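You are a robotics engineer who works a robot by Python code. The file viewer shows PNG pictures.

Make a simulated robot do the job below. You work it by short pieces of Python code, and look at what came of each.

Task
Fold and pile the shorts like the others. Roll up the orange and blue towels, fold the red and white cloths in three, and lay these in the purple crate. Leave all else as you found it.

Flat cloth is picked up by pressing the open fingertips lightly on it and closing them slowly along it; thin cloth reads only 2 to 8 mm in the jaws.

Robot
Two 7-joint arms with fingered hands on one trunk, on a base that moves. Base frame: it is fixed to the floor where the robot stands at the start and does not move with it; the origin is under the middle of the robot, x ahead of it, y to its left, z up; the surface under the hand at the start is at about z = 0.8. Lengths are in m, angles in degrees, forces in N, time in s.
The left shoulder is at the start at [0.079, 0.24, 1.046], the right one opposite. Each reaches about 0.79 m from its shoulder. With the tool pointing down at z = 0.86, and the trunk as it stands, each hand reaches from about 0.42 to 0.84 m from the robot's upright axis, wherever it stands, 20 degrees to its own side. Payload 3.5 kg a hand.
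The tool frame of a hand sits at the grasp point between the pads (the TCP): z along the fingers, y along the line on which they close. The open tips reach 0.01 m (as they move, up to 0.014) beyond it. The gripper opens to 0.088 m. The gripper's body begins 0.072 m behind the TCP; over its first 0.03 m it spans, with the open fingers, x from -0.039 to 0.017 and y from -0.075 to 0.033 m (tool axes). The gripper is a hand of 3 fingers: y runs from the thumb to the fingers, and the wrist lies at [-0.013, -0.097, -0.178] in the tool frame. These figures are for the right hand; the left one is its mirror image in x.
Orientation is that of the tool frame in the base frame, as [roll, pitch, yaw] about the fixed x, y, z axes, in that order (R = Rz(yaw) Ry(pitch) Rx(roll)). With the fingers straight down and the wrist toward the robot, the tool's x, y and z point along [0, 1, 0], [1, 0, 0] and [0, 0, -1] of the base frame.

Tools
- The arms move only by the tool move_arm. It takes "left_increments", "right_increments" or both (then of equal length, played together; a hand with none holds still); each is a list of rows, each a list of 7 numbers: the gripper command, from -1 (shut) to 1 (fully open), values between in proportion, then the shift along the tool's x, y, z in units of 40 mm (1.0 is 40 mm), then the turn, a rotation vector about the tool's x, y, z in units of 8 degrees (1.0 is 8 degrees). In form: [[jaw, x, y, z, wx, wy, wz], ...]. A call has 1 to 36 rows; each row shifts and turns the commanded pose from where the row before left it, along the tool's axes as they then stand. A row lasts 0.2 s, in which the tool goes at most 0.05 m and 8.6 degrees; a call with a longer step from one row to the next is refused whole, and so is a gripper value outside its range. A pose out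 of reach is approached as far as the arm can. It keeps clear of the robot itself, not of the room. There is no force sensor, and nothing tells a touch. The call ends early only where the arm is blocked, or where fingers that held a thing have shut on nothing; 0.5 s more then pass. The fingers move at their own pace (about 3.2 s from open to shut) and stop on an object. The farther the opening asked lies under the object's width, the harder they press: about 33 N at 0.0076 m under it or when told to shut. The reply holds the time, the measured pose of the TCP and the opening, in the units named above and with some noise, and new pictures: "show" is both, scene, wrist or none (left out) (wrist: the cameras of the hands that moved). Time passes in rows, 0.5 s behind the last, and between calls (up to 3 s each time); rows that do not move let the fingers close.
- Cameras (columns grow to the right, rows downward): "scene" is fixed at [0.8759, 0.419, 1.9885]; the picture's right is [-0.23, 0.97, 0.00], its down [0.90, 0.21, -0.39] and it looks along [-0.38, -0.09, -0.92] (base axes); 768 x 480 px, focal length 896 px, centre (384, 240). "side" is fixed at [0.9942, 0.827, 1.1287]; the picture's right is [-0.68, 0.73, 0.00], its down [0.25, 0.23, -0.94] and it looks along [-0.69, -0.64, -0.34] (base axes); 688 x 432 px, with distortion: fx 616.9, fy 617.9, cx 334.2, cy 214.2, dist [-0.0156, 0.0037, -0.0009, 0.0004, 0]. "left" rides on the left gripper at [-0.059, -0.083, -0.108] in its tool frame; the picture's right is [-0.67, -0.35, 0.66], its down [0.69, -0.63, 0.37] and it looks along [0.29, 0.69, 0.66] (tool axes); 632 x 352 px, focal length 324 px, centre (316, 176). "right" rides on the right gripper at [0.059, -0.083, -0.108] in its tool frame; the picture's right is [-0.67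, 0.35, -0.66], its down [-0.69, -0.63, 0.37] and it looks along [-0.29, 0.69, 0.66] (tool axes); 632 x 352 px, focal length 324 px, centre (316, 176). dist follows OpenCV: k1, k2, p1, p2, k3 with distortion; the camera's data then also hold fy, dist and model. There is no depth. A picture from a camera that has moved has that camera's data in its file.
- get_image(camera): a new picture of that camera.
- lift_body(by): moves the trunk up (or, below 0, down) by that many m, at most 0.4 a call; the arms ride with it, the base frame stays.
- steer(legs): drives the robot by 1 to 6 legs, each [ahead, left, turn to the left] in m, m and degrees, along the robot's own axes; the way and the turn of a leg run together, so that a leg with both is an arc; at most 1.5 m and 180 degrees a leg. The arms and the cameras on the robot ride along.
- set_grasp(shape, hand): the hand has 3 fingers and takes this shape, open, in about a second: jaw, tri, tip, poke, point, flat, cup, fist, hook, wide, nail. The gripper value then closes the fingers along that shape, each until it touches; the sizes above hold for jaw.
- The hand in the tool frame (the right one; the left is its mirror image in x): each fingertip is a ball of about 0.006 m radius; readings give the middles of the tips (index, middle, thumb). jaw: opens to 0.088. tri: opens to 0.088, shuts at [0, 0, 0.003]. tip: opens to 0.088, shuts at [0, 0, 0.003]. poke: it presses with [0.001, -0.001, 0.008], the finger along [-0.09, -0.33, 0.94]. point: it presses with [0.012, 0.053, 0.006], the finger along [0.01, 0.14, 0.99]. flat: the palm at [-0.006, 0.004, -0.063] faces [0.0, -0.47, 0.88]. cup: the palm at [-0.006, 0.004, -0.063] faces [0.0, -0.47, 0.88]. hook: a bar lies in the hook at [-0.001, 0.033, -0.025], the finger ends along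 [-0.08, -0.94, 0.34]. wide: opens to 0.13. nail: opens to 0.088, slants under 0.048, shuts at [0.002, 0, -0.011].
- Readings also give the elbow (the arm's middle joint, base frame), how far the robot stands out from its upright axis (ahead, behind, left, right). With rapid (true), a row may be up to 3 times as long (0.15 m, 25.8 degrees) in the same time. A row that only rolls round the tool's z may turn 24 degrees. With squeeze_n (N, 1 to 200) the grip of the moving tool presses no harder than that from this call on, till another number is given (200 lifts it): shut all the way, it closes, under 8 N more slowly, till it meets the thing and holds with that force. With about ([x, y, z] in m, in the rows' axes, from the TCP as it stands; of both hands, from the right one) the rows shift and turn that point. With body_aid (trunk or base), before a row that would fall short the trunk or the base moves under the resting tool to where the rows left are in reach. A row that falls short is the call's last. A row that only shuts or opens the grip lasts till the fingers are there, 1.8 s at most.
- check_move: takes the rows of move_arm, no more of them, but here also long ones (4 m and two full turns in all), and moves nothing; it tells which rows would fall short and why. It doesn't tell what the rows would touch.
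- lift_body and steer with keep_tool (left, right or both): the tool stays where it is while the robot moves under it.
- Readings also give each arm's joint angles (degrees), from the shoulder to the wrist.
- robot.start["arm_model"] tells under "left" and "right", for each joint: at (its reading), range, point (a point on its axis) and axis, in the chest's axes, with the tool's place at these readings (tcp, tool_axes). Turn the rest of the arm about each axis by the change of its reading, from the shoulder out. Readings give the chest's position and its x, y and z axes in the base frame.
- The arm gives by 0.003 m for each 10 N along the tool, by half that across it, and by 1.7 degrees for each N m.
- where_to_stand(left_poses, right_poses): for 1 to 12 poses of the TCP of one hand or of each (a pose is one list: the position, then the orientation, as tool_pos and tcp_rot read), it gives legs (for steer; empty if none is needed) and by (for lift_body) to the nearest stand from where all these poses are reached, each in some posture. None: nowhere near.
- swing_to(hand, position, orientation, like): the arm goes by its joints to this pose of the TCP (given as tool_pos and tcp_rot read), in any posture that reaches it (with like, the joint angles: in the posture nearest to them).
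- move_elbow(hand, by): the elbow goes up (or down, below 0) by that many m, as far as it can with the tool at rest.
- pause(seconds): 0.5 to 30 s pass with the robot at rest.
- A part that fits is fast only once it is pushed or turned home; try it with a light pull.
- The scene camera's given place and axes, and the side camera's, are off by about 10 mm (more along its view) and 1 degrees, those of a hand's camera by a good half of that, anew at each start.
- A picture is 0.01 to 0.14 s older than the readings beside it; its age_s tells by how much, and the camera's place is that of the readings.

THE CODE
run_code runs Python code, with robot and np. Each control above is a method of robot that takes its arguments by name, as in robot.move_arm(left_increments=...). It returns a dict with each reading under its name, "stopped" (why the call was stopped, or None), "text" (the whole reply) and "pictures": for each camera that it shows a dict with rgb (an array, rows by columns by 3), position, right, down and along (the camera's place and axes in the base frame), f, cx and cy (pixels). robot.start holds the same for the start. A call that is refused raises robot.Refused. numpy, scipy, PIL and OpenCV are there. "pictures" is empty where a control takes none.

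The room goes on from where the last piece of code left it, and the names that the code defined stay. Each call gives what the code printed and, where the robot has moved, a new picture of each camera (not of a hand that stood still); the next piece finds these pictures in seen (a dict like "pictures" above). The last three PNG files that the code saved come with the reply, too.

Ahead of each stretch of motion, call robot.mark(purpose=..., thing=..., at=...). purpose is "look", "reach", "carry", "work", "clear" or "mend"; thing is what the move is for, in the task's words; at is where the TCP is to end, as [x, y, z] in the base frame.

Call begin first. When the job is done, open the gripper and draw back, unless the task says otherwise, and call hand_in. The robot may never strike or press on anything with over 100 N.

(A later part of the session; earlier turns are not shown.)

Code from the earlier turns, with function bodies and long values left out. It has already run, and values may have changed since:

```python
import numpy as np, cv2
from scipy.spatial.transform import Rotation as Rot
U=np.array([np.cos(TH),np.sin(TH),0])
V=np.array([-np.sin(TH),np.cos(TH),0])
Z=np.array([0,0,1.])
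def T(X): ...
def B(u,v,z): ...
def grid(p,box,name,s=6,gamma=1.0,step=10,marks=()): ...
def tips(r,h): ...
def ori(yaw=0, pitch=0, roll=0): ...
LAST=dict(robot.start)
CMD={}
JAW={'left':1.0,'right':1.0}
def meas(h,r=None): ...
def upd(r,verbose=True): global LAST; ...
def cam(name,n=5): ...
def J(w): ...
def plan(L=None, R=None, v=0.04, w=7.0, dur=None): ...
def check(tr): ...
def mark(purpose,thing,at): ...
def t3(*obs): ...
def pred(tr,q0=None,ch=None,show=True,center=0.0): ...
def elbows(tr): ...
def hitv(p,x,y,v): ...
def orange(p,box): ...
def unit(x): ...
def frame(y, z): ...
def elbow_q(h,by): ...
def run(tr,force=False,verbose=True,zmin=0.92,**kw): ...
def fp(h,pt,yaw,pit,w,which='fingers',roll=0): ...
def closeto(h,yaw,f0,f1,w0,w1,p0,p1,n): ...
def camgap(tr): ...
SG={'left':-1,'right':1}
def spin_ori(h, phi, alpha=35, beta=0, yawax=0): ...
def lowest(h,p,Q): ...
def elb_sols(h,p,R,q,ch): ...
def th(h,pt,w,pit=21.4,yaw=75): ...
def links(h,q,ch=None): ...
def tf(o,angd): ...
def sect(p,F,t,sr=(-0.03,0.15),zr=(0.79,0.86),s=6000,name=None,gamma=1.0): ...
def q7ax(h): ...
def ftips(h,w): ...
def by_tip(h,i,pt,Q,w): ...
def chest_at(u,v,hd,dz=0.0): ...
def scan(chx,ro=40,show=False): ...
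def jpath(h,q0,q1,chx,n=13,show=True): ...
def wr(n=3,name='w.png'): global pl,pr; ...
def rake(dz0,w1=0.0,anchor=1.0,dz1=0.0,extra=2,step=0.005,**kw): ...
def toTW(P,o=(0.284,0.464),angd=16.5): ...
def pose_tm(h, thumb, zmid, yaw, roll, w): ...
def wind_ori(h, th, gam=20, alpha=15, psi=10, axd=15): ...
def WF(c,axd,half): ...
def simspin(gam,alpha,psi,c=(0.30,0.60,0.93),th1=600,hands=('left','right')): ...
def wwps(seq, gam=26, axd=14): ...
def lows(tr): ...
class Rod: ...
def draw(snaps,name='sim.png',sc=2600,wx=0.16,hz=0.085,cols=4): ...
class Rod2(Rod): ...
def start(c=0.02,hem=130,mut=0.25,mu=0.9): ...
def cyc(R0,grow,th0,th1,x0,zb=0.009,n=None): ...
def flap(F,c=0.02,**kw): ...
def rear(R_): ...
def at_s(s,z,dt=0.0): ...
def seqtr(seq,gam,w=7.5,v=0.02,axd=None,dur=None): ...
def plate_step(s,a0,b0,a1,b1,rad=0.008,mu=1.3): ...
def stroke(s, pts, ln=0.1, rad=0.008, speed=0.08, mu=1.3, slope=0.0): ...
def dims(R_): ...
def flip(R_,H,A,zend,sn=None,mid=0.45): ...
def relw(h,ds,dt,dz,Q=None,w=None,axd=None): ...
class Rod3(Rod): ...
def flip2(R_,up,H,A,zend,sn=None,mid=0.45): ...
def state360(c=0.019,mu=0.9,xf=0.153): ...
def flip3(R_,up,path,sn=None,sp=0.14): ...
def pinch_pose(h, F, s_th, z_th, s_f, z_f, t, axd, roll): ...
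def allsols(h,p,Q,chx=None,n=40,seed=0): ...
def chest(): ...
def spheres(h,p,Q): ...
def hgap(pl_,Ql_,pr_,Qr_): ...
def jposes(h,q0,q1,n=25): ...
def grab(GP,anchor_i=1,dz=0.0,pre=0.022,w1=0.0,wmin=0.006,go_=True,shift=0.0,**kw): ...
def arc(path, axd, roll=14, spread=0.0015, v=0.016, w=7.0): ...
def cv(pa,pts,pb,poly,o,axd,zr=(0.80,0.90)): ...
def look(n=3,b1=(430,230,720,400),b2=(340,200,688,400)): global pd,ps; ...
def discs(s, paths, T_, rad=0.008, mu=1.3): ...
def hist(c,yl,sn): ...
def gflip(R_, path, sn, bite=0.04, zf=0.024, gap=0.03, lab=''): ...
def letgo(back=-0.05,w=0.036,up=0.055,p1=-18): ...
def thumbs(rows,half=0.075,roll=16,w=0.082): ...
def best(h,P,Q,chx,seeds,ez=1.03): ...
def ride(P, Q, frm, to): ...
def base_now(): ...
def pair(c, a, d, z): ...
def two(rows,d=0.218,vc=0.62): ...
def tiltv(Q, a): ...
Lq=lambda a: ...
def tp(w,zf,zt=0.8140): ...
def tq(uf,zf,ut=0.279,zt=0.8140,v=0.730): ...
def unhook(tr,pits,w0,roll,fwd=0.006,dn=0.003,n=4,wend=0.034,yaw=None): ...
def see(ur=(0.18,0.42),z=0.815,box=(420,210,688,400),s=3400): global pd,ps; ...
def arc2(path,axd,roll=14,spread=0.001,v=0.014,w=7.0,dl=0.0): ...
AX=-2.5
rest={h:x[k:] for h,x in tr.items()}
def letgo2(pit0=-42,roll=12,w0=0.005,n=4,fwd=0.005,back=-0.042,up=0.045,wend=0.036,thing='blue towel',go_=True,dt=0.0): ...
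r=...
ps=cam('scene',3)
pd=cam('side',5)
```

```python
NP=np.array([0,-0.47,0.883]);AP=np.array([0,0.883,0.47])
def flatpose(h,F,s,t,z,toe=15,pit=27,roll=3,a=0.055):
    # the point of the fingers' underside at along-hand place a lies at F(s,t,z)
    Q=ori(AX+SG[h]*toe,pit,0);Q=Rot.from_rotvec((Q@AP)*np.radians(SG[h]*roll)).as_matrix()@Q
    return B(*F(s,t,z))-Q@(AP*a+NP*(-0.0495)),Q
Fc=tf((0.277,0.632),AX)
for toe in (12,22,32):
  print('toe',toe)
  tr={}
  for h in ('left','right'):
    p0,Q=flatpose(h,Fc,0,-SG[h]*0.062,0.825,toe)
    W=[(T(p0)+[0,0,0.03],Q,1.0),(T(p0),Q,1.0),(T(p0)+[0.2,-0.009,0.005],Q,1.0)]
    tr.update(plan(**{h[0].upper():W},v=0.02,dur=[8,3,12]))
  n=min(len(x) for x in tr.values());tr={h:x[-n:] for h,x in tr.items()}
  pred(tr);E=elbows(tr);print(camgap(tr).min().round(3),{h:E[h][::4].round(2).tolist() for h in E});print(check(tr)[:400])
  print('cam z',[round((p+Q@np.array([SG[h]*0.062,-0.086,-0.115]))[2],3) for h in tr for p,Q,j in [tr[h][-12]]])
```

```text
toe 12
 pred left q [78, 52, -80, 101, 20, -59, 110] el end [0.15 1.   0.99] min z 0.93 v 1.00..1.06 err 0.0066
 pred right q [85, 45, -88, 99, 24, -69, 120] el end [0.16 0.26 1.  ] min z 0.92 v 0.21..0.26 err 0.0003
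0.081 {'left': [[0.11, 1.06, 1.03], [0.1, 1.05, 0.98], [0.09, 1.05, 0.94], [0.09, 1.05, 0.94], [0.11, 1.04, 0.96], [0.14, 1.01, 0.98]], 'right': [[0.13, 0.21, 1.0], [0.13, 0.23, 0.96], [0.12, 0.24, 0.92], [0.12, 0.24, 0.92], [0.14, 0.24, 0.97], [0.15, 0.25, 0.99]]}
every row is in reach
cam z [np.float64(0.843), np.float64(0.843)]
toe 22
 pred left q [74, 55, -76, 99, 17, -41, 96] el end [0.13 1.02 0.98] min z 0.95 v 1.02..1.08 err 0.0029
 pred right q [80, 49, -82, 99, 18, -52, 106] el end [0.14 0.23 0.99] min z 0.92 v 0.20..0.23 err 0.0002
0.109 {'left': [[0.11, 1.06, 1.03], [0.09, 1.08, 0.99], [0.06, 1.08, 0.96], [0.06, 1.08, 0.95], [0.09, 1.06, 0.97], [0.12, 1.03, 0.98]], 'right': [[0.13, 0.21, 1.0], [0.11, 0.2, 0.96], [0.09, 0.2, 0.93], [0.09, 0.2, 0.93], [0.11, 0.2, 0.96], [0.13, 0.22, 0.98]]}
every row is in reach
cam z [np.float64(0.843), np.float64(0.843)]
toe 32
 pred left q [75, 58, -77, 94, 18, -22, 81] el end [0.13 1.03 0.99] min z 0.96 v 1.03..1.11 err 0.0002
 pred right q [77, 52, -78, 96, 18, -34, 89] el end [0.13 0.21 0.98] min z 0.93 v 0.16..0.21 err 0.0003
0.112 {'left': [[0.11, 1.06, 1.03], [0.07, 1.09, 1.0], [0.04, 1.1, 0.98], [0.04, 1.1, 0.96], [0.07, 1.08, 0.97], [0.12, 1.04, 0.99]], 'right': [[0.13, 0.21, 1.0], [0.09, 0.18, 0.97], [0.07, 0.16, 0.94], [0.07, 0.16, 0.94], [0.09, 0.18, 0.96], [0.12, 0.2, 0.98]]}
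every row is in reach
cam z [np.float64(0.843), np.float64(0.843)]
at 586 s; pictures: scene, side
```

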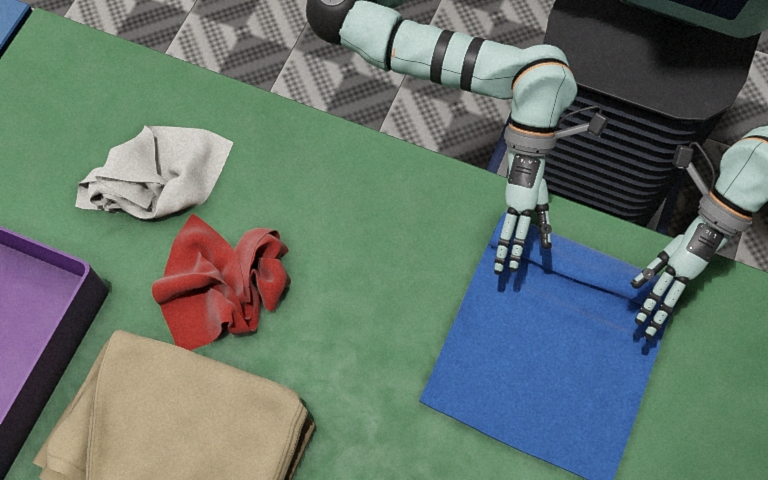

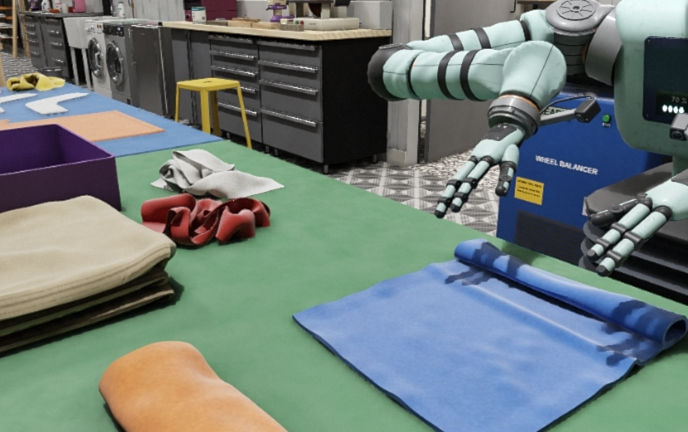

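```python
TOE=25
def fl(rows,half=0.066,toe=None,pit=27,v=0.02,dur=None,hands=('left','right')):
    # rows: (u of the fingertip's resting point, z of the underside[, extra u for left])
    W={}
    for h in hands:
        W[h[0].upper()]=[]
        for r_ in rows:
            p,Q=flatpose(h,Fc,r_[0]-0.277+(r_[2]*(-SG[h])/2 if len(r_)>2 else 0),-SG[h]*half,r_[1],toe or TOE,pit);W[h[0].upper()].append((T(p),Q,1.0))
    return plan(**W,v=v,dur=dur)
tr=fl([(0.283,0.856),(0.278,0.8245)],v=[0.025,0.012])
pred(tr);print(camgap(tr).min())
mark('reach','blue towel',T(tr['right'][-1][0]))
r=run(tr,zmin=0.9)
def ft():
    for h in ('left','right'):
        p,Q=meas(h);print(h,[T(p+Q@np.array(x)).round(3).tolist() for x in LAST[h+'_fingertips']])
ft();see(box=(400,180,688,400))
```

```text
pred left q [51, 68, -71, 139, 6, -66, 105] el end [0.05 1.09 0.95] min z 0.95 v 1.06..1.09 err 0.0003
 pred right q [59, 55, -78, 137, 12, -84, 112] el end [0.08 0.18 0.93] min z 0.93 v 0.18..0.21 err 0.0003
0.11261462262683
t 588.2 base [-0.223   0.6151] -9.3 chest [-0.1687  0.6166  1.0583]
  left [0.23   0.7213 0.776 ] err mm [-0.1 -0.1  0. ] 0.4 deg w 0.0 tipz [0.8257 0.8242 0.8278] q [52, 67, -71, 139, 6, -66, 105] el [0.04 1.09 0.95]
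  right [0.2219 0.5474 0.7761] err mm [-0.6  0.4  0.1] 0.2 deg w 0.0 tipz [0.8229 0.824  0.8282] q [59, 55, -78, 138, 12, -85, 112] el [0.07 0.18 0.93]
left [[0.284, 0.687, 0.832], [0.3, 0.698, 0.83], [0.238, 0.682, 0.834]]
right [[0.277, 0.577, 0.829], [0.292, 0.563, 0.83], [0.233, 0.585, 0.834]]
at 588 s; pictures: scene, right, left, side, a.png, b.png, w.png
```

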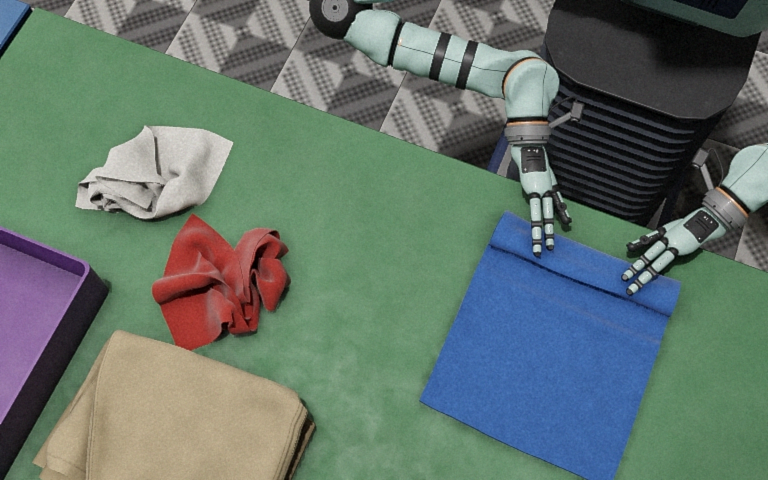

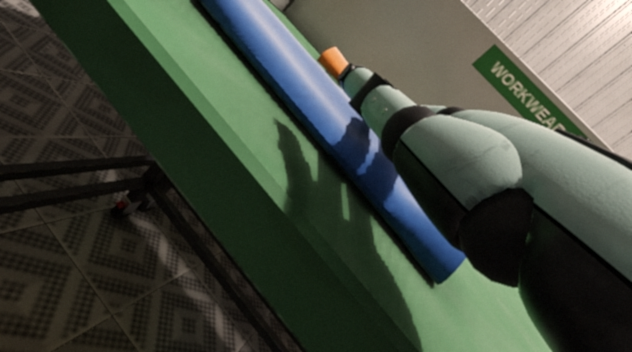

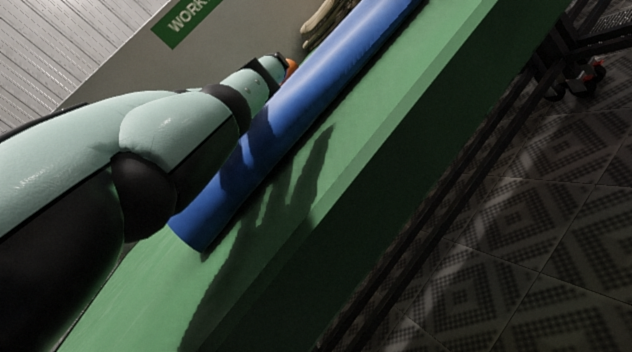

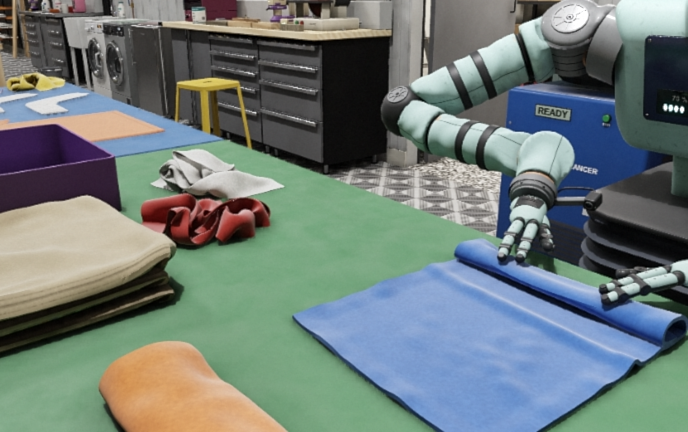

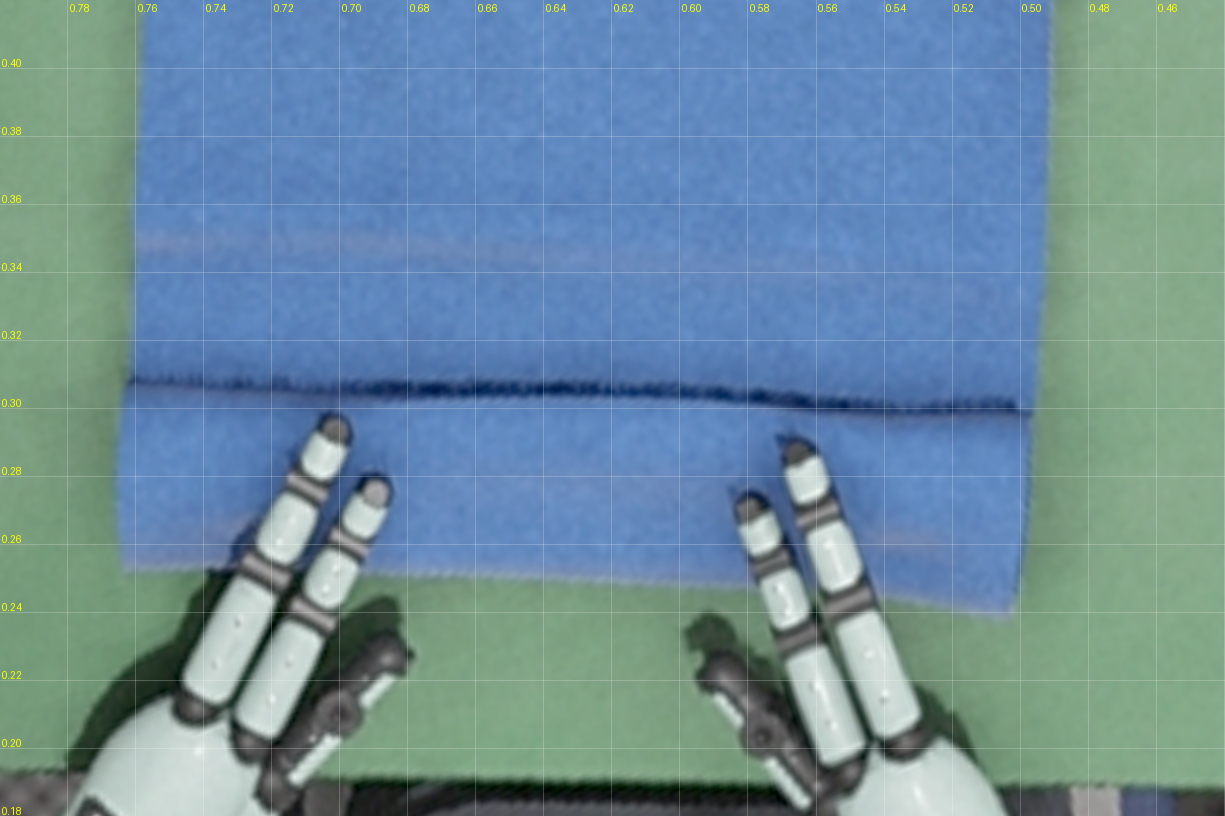

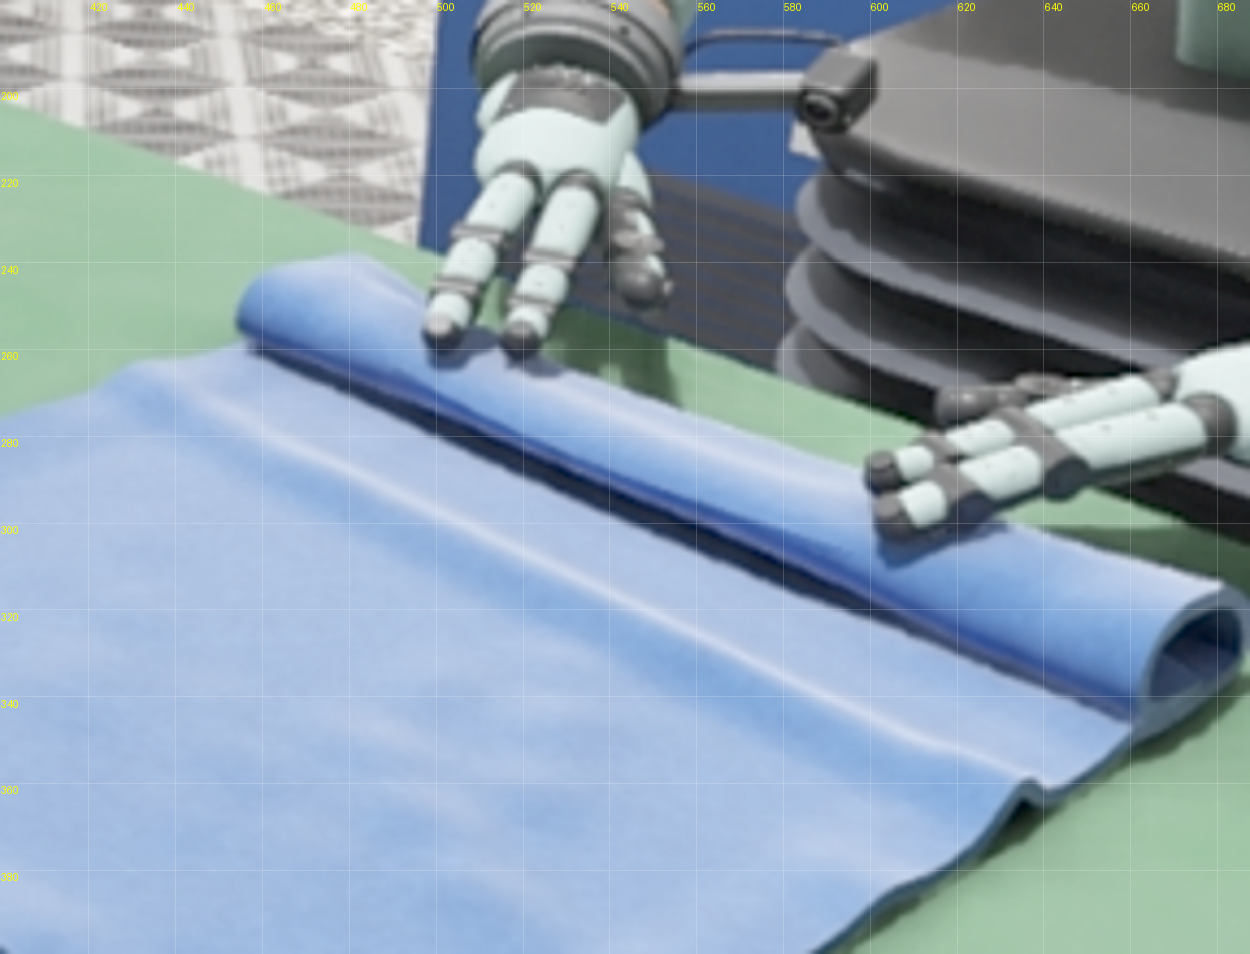

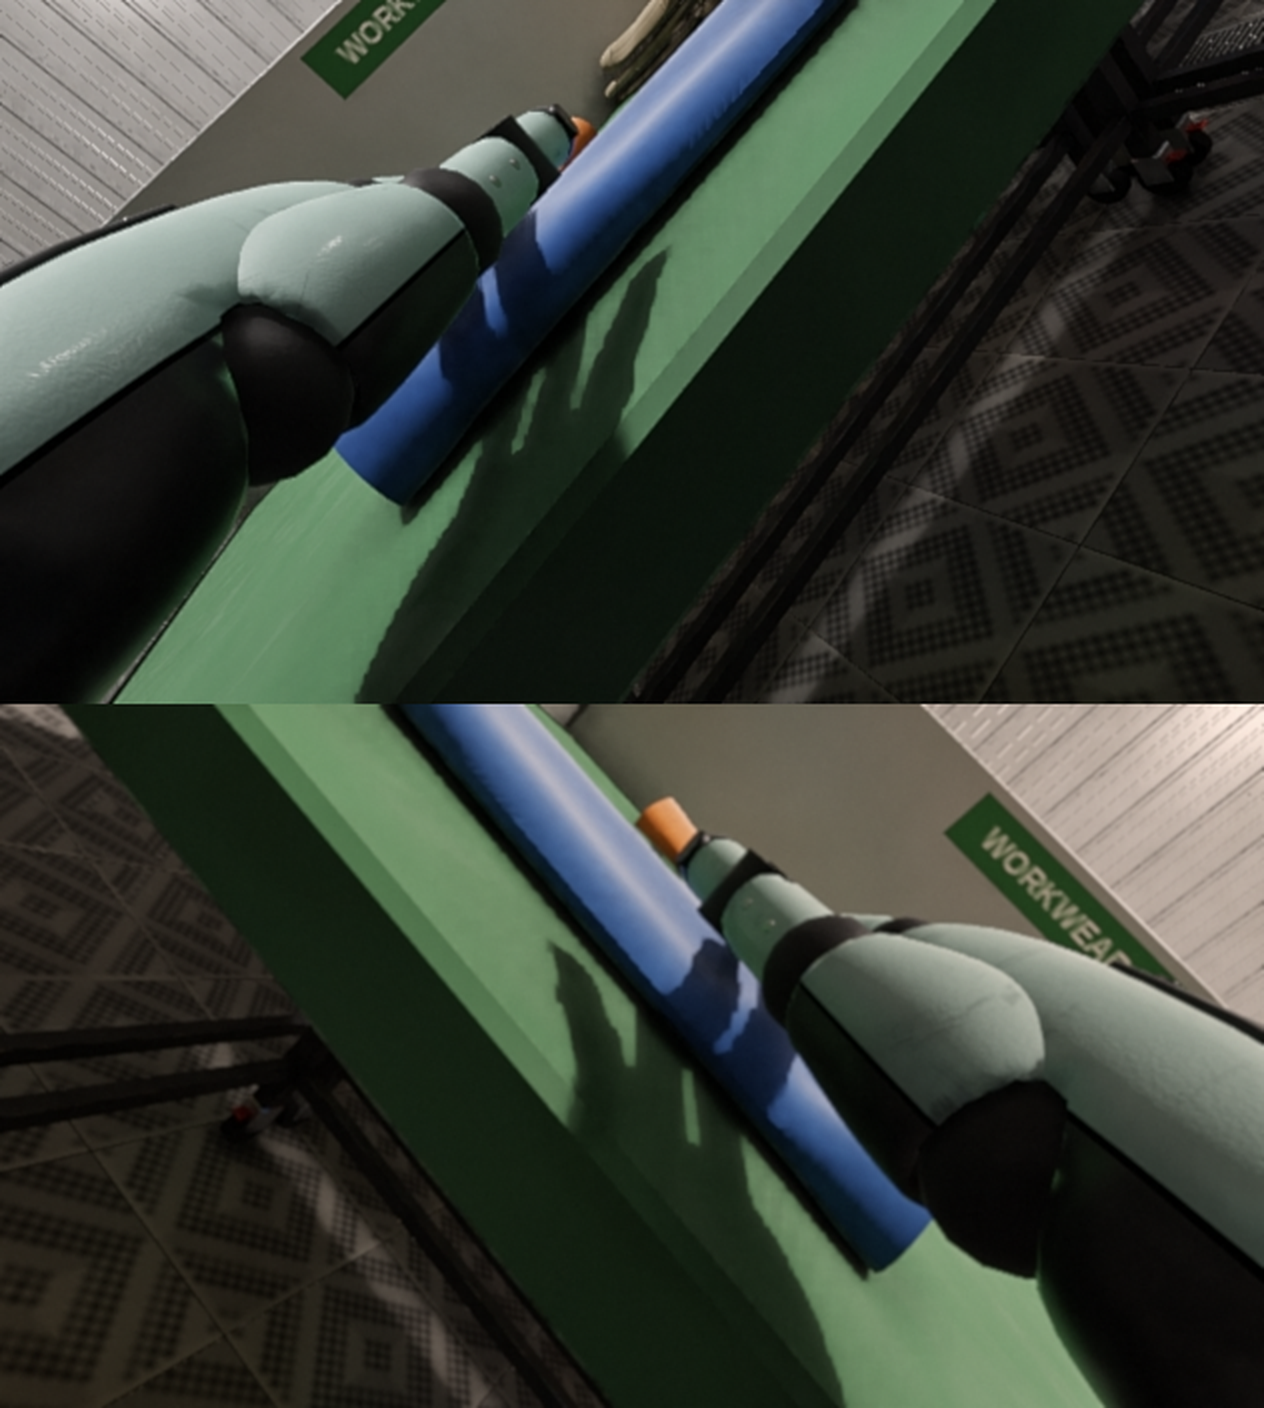

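```python
tr=fl([(0.279,0.8195),(0.35,0.8205)],v=[0.004,0.01])
pred(tr)
mark('work','blue towel',T(tr['right'][-1][0]))
r=run(tr,zmin=0.9)
ft();see(ur=(0.2,0.6),s=2400,box=(400,180,688,400))
```

```text
pred left q [59, 65, -72, 125, 9, -54, 101] el end [0.07 1.07 0.96] min z 0.95 v 1.07..1.09 err 0.0003
 pred right q [66, 55, -77, 124, 13, -69, 109] el end [0.1  0.19 0.95] min z 0.92 v 0.18..0.19 err 0.0003
t 590.8 base [-0.223   0.6151] -9.3 chest [-0.1678  0.6166  1.0574]
  left [0.3023 0.7182 0.7724] err mm [ 0.3 -0.1  0.4] 0.1 deg w 0.0 tipz [0.8223 0.8209 0.8241] q [59, 65, -71, 126, 10, -56, 101] el [0.07 1.08 0.96]
  right [0.2944 0.5442 0.772 ] err mm [-0.   0.3  0. ] 0.2 deg w 0.0 tipz [0.8188 0.8199 0.8241] q [65, 56, -77, 125, 14, -70, 109] el [0.09 0.19 0.95]
left [[0.356, 0.684, 0.828], [0.372, 0.695, 0.827], [0.31, 0.678, 0.83]]
right [[0.349, 0.574, 0.825], [0.365, 0.56, 0.826], [0.305, 0.582, 0.83]]
at 591 s; pictures: scene, right, left, side, a.png, b.png, w.png
```

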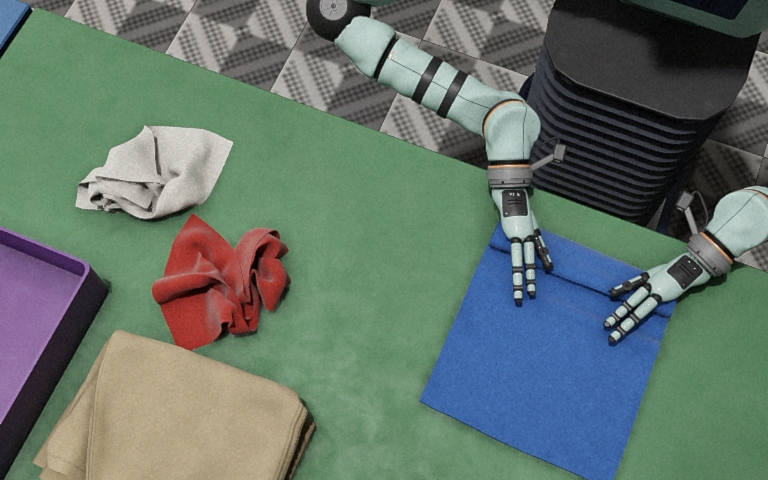

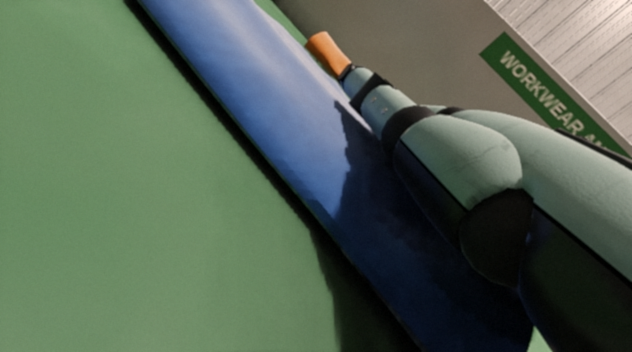

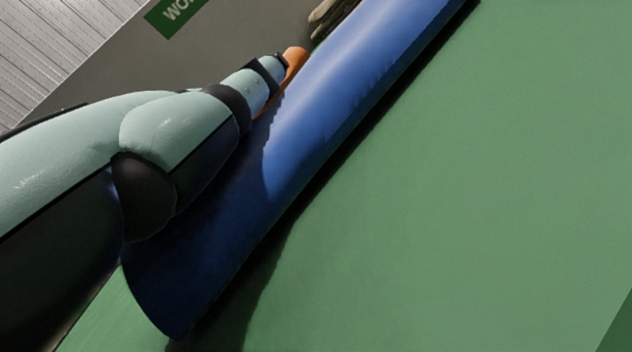

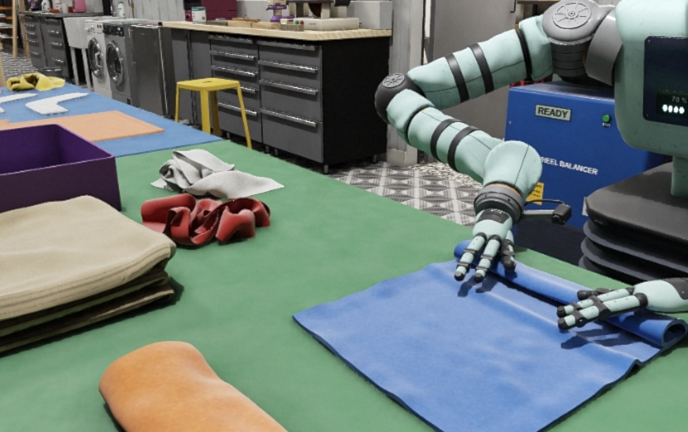

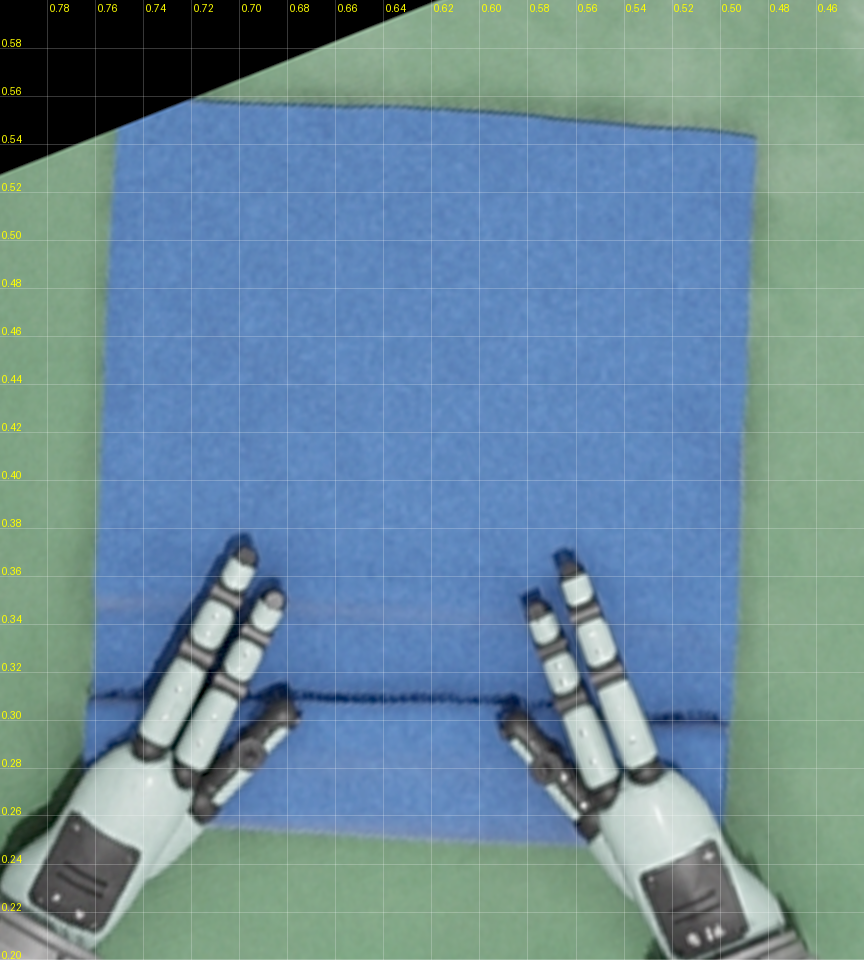

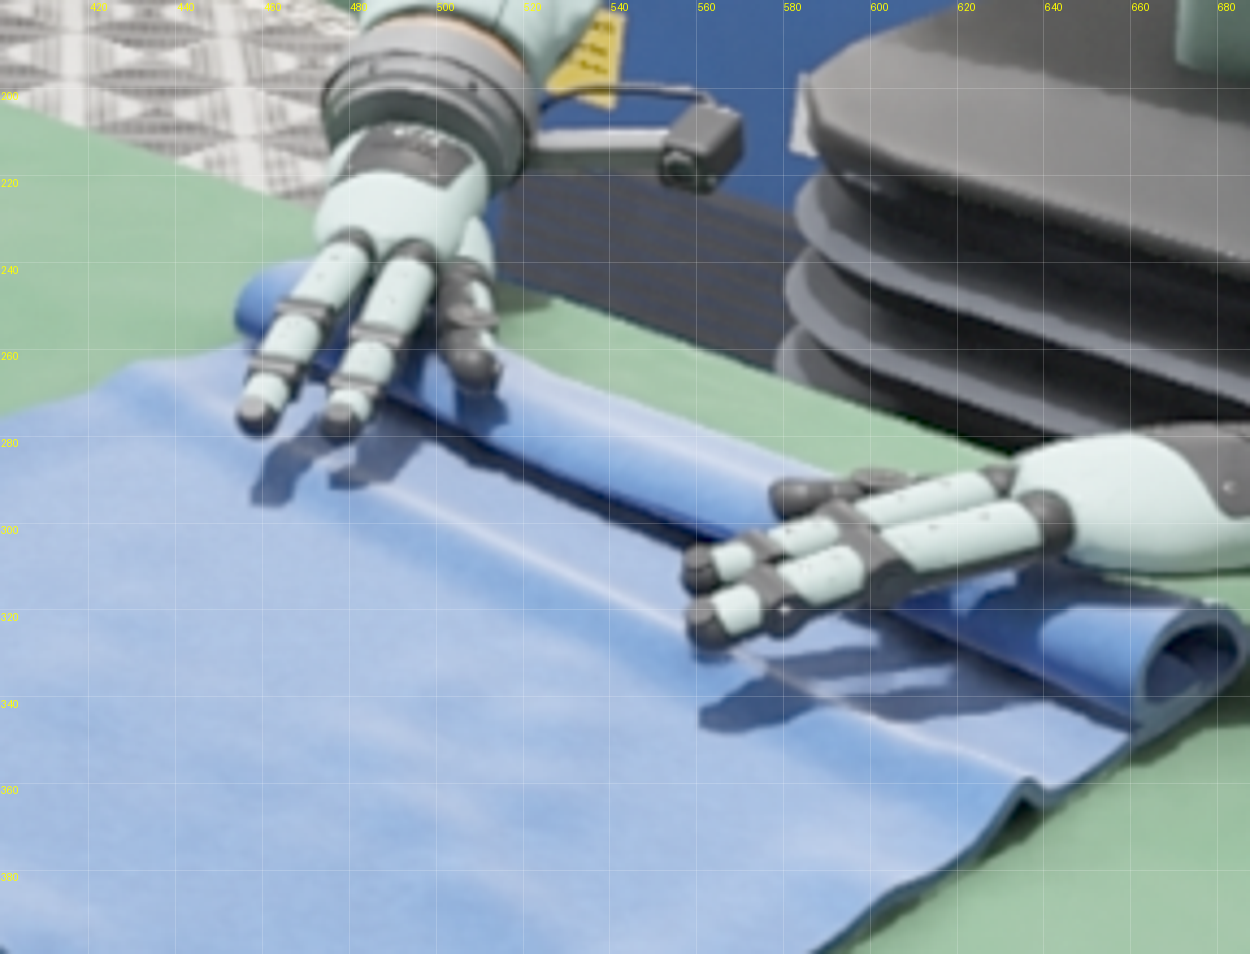

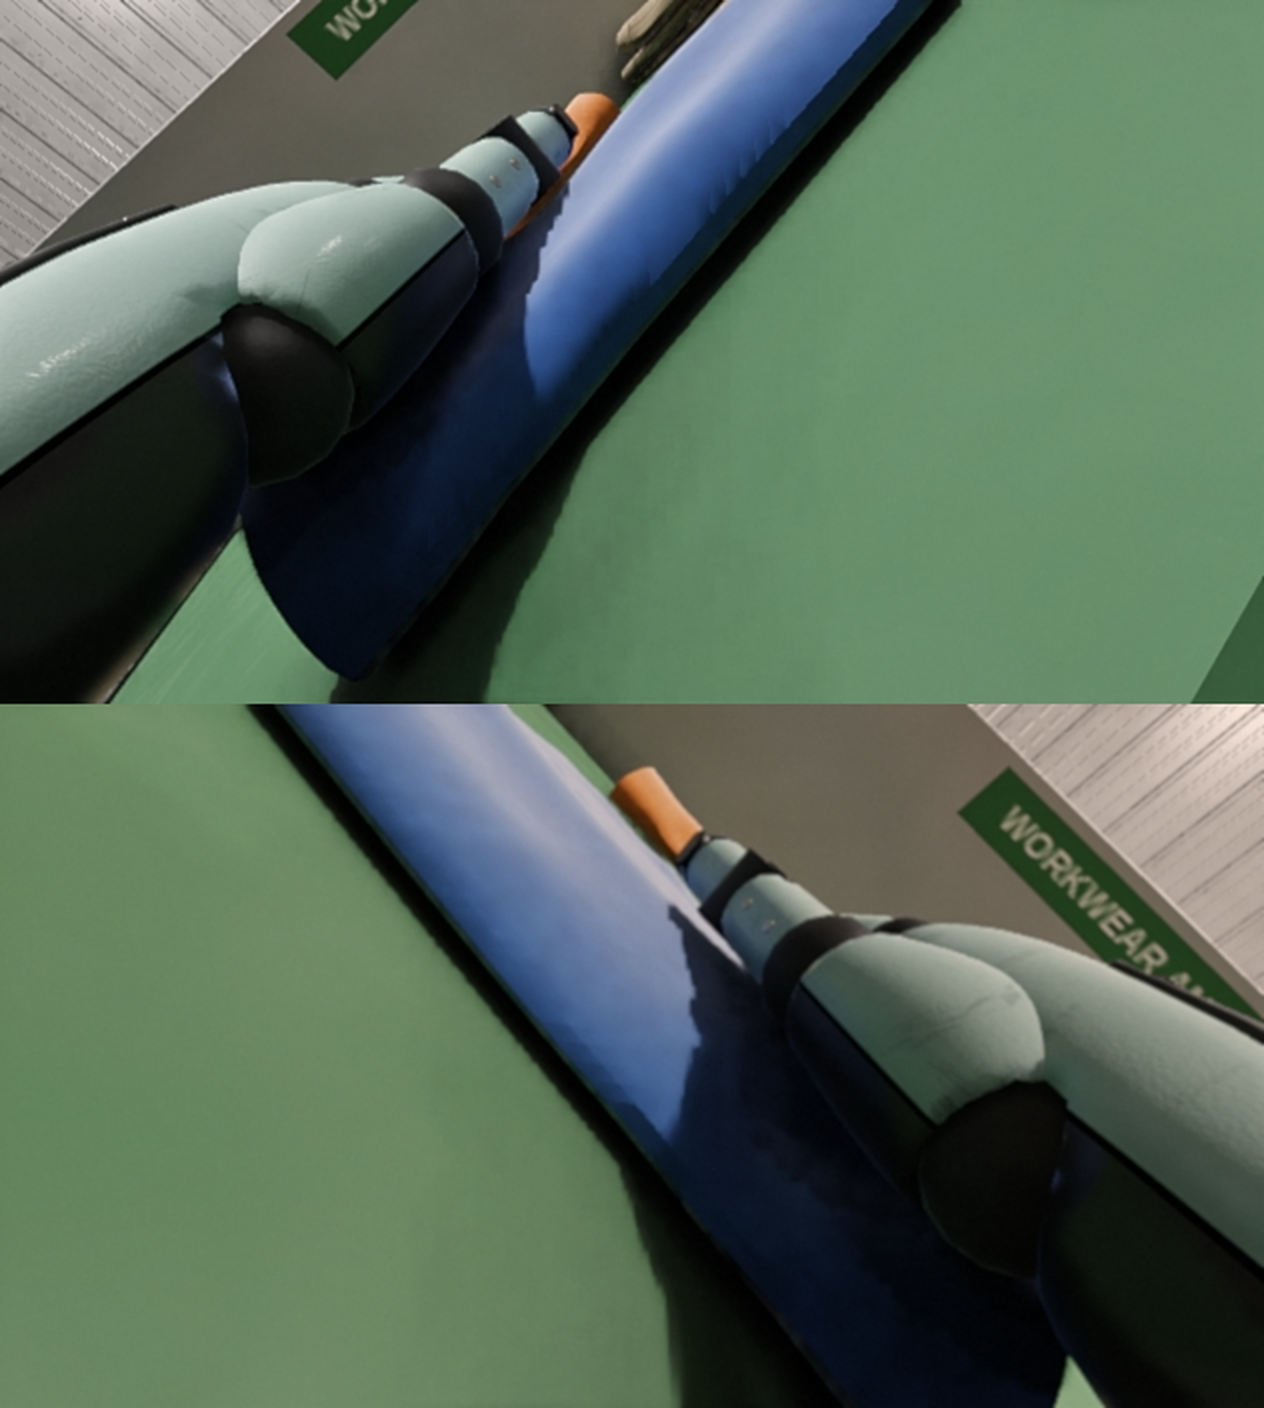

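```python
ps=cam('scene',5);pd=cam('side',5)
grid(ps,(590,230,740,360),'a.png',s=8,gamma=0.8,step=10)
grid(pd,(545,265,688,345),'b.png',s=9,gamma=0.7,step=10)
```

```text
at 591 s; pictures: a.png, b.png
```

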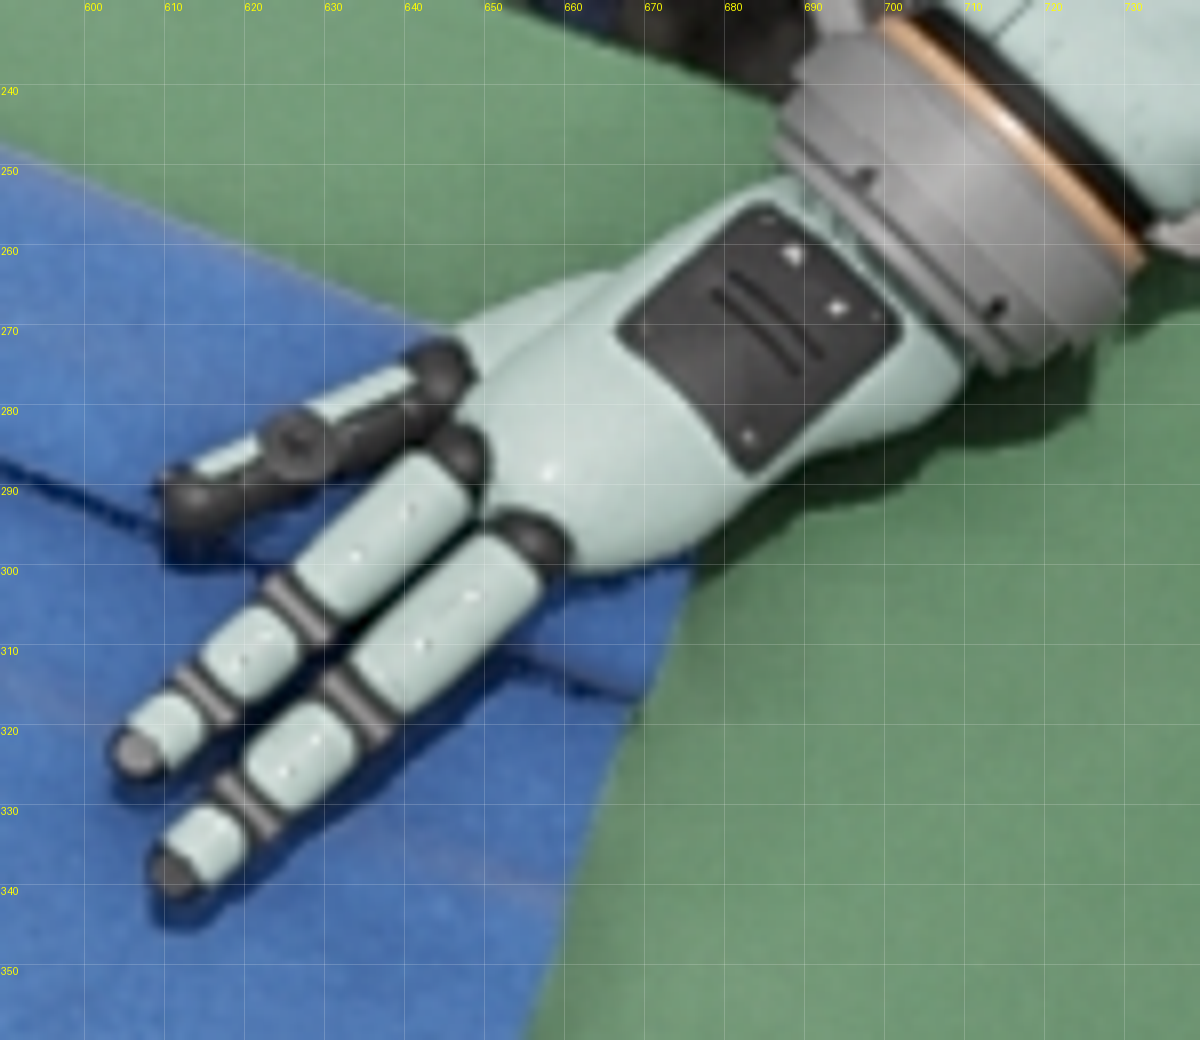

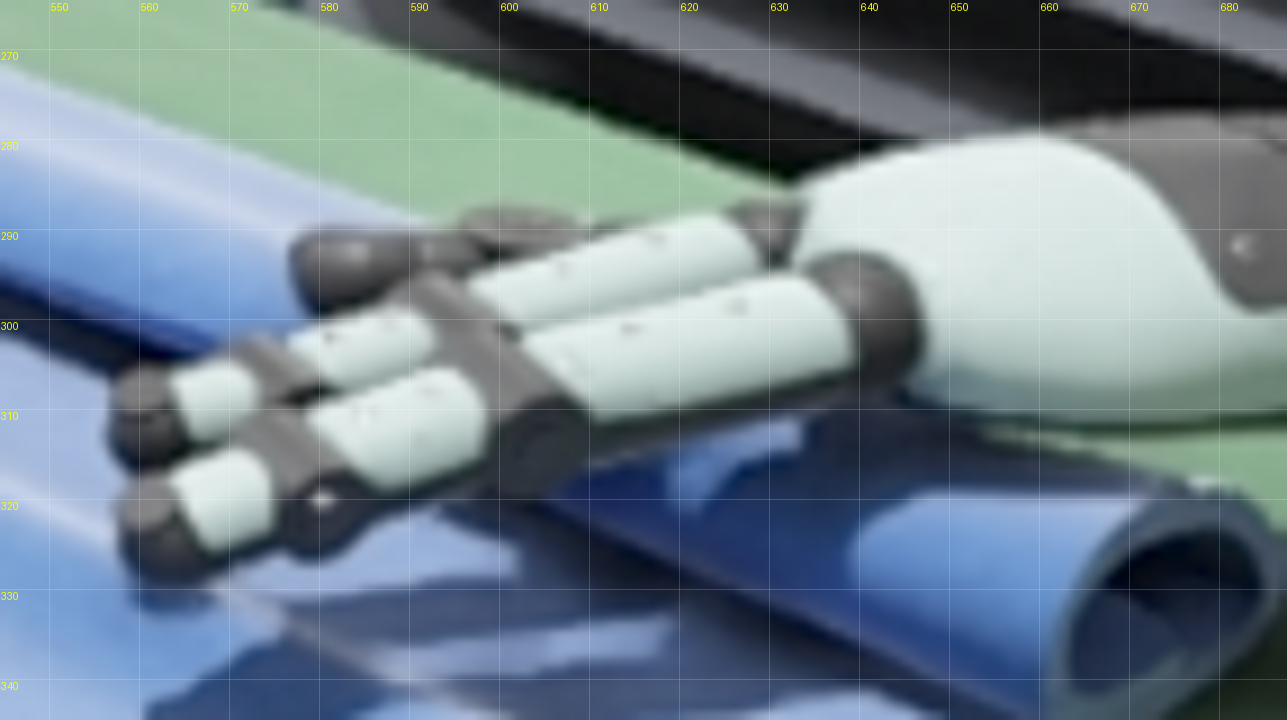

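```python
for a,b in [((612,337.5),(563.5,323.5)),((620.5,330),(578,316.5)),((634,318),(601,310)),((655,299),(638.5,301))]:
    X=t3((ps,*a),(pd,*b));p,Q=meas('left');l=Q.T@(B(*X)-p);print('   tool',l.round(4),'a %.4f n %.4f'%(l@AP,l@NP))
```

```text
[0.3709 0.696  0.8275] [[-0.3, 0.1], [0.4, -0.1]]
   tool [ 0.0088  0.0886 -0.0173] a 0.0701 n -0.0569
[0.3588 0.7029 0.8337] [[-0.2, 0.1], [0.3, -0.0]]
   tool [ 0.0091  0.079  -0.0292] a 0.0561 n -0.0629
[0.3378 0.7143 0.8382] [[-0.3, 0.1], [0.5, -0.1]]
   tool [ 0.0094  0.0598 -0.044 ] a 0.0321 n -0.0670
[0.3034 0.7328 0.8436] [[-0.1, 0.0], [0.1, -0.0]]
   tool [ 0.0097  0.0275 -0.0666] a -0.0070 n -0.0717
at 591 s; pictures: none, as the robot has not moved
```

```python
tr=fl([(0.352,0.8142),(0.402,0.8145)],v=[0.004,0.008])
pred(tr);print([round((p+Q@np.array([SG[h]*0.062,-0.086,-0.115]))[2],3) for h in tr for p,Q,j in [tr[h][-1]]])
mark('work','blue towel',T(tr['right'][-1][0]))
r=run(tr,zmin=0.9)
ft();see(ur=(0.2,0.6),s=2400,box=(400,180,688,400))
```

```text
pred left q [64, 61, -72, 114, 10, -46, 98] el end [0.1  1.06 0.97] min z 0.96 v 1.06..1.07 err 0.0002
 pred right q [70, 54, -77, 114, 13, -59, 106] el end [0.11 0.2  0.96] min z 0.95 v 0.19..0.20 err 0.0002
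[np.float64(0.833), np.float64(0.833)]
t 593.2 base [-0.223   0.6151] -9.3 chest [-0.1676  0.6165  1.0574]
  left [0.354  0.7164 0.7666] err mm [0.  0.4 0.6] 0.1 deg w 0.0 tipz [0.8165 0.8151 0.8183] q [64, 62, -72, 115, 11, -47, 98] el [0.09 1.06 0.97]
  right [0.3455 0.542  0.7664] err mm [-0.9  0.4  0.4] 0.2 deg w 0.0 tipz [0.8132 0.8143 0.8185] q [69, 54, -77, 115, 14, -60, 106] el [0.11 0.2  0.96]
left [[0.408, 0.682, 0.822], [0.424, 0.693, 0.821], [0.362, 0.677, 0.824]]
right [[0.4, 0.572, 0.819], [0.416, 0.558, 0.82], [0.356, 0.58, 0.824]]
at 593 s; pictures: scene, right, left, side, a.png, b.png, w.png
```

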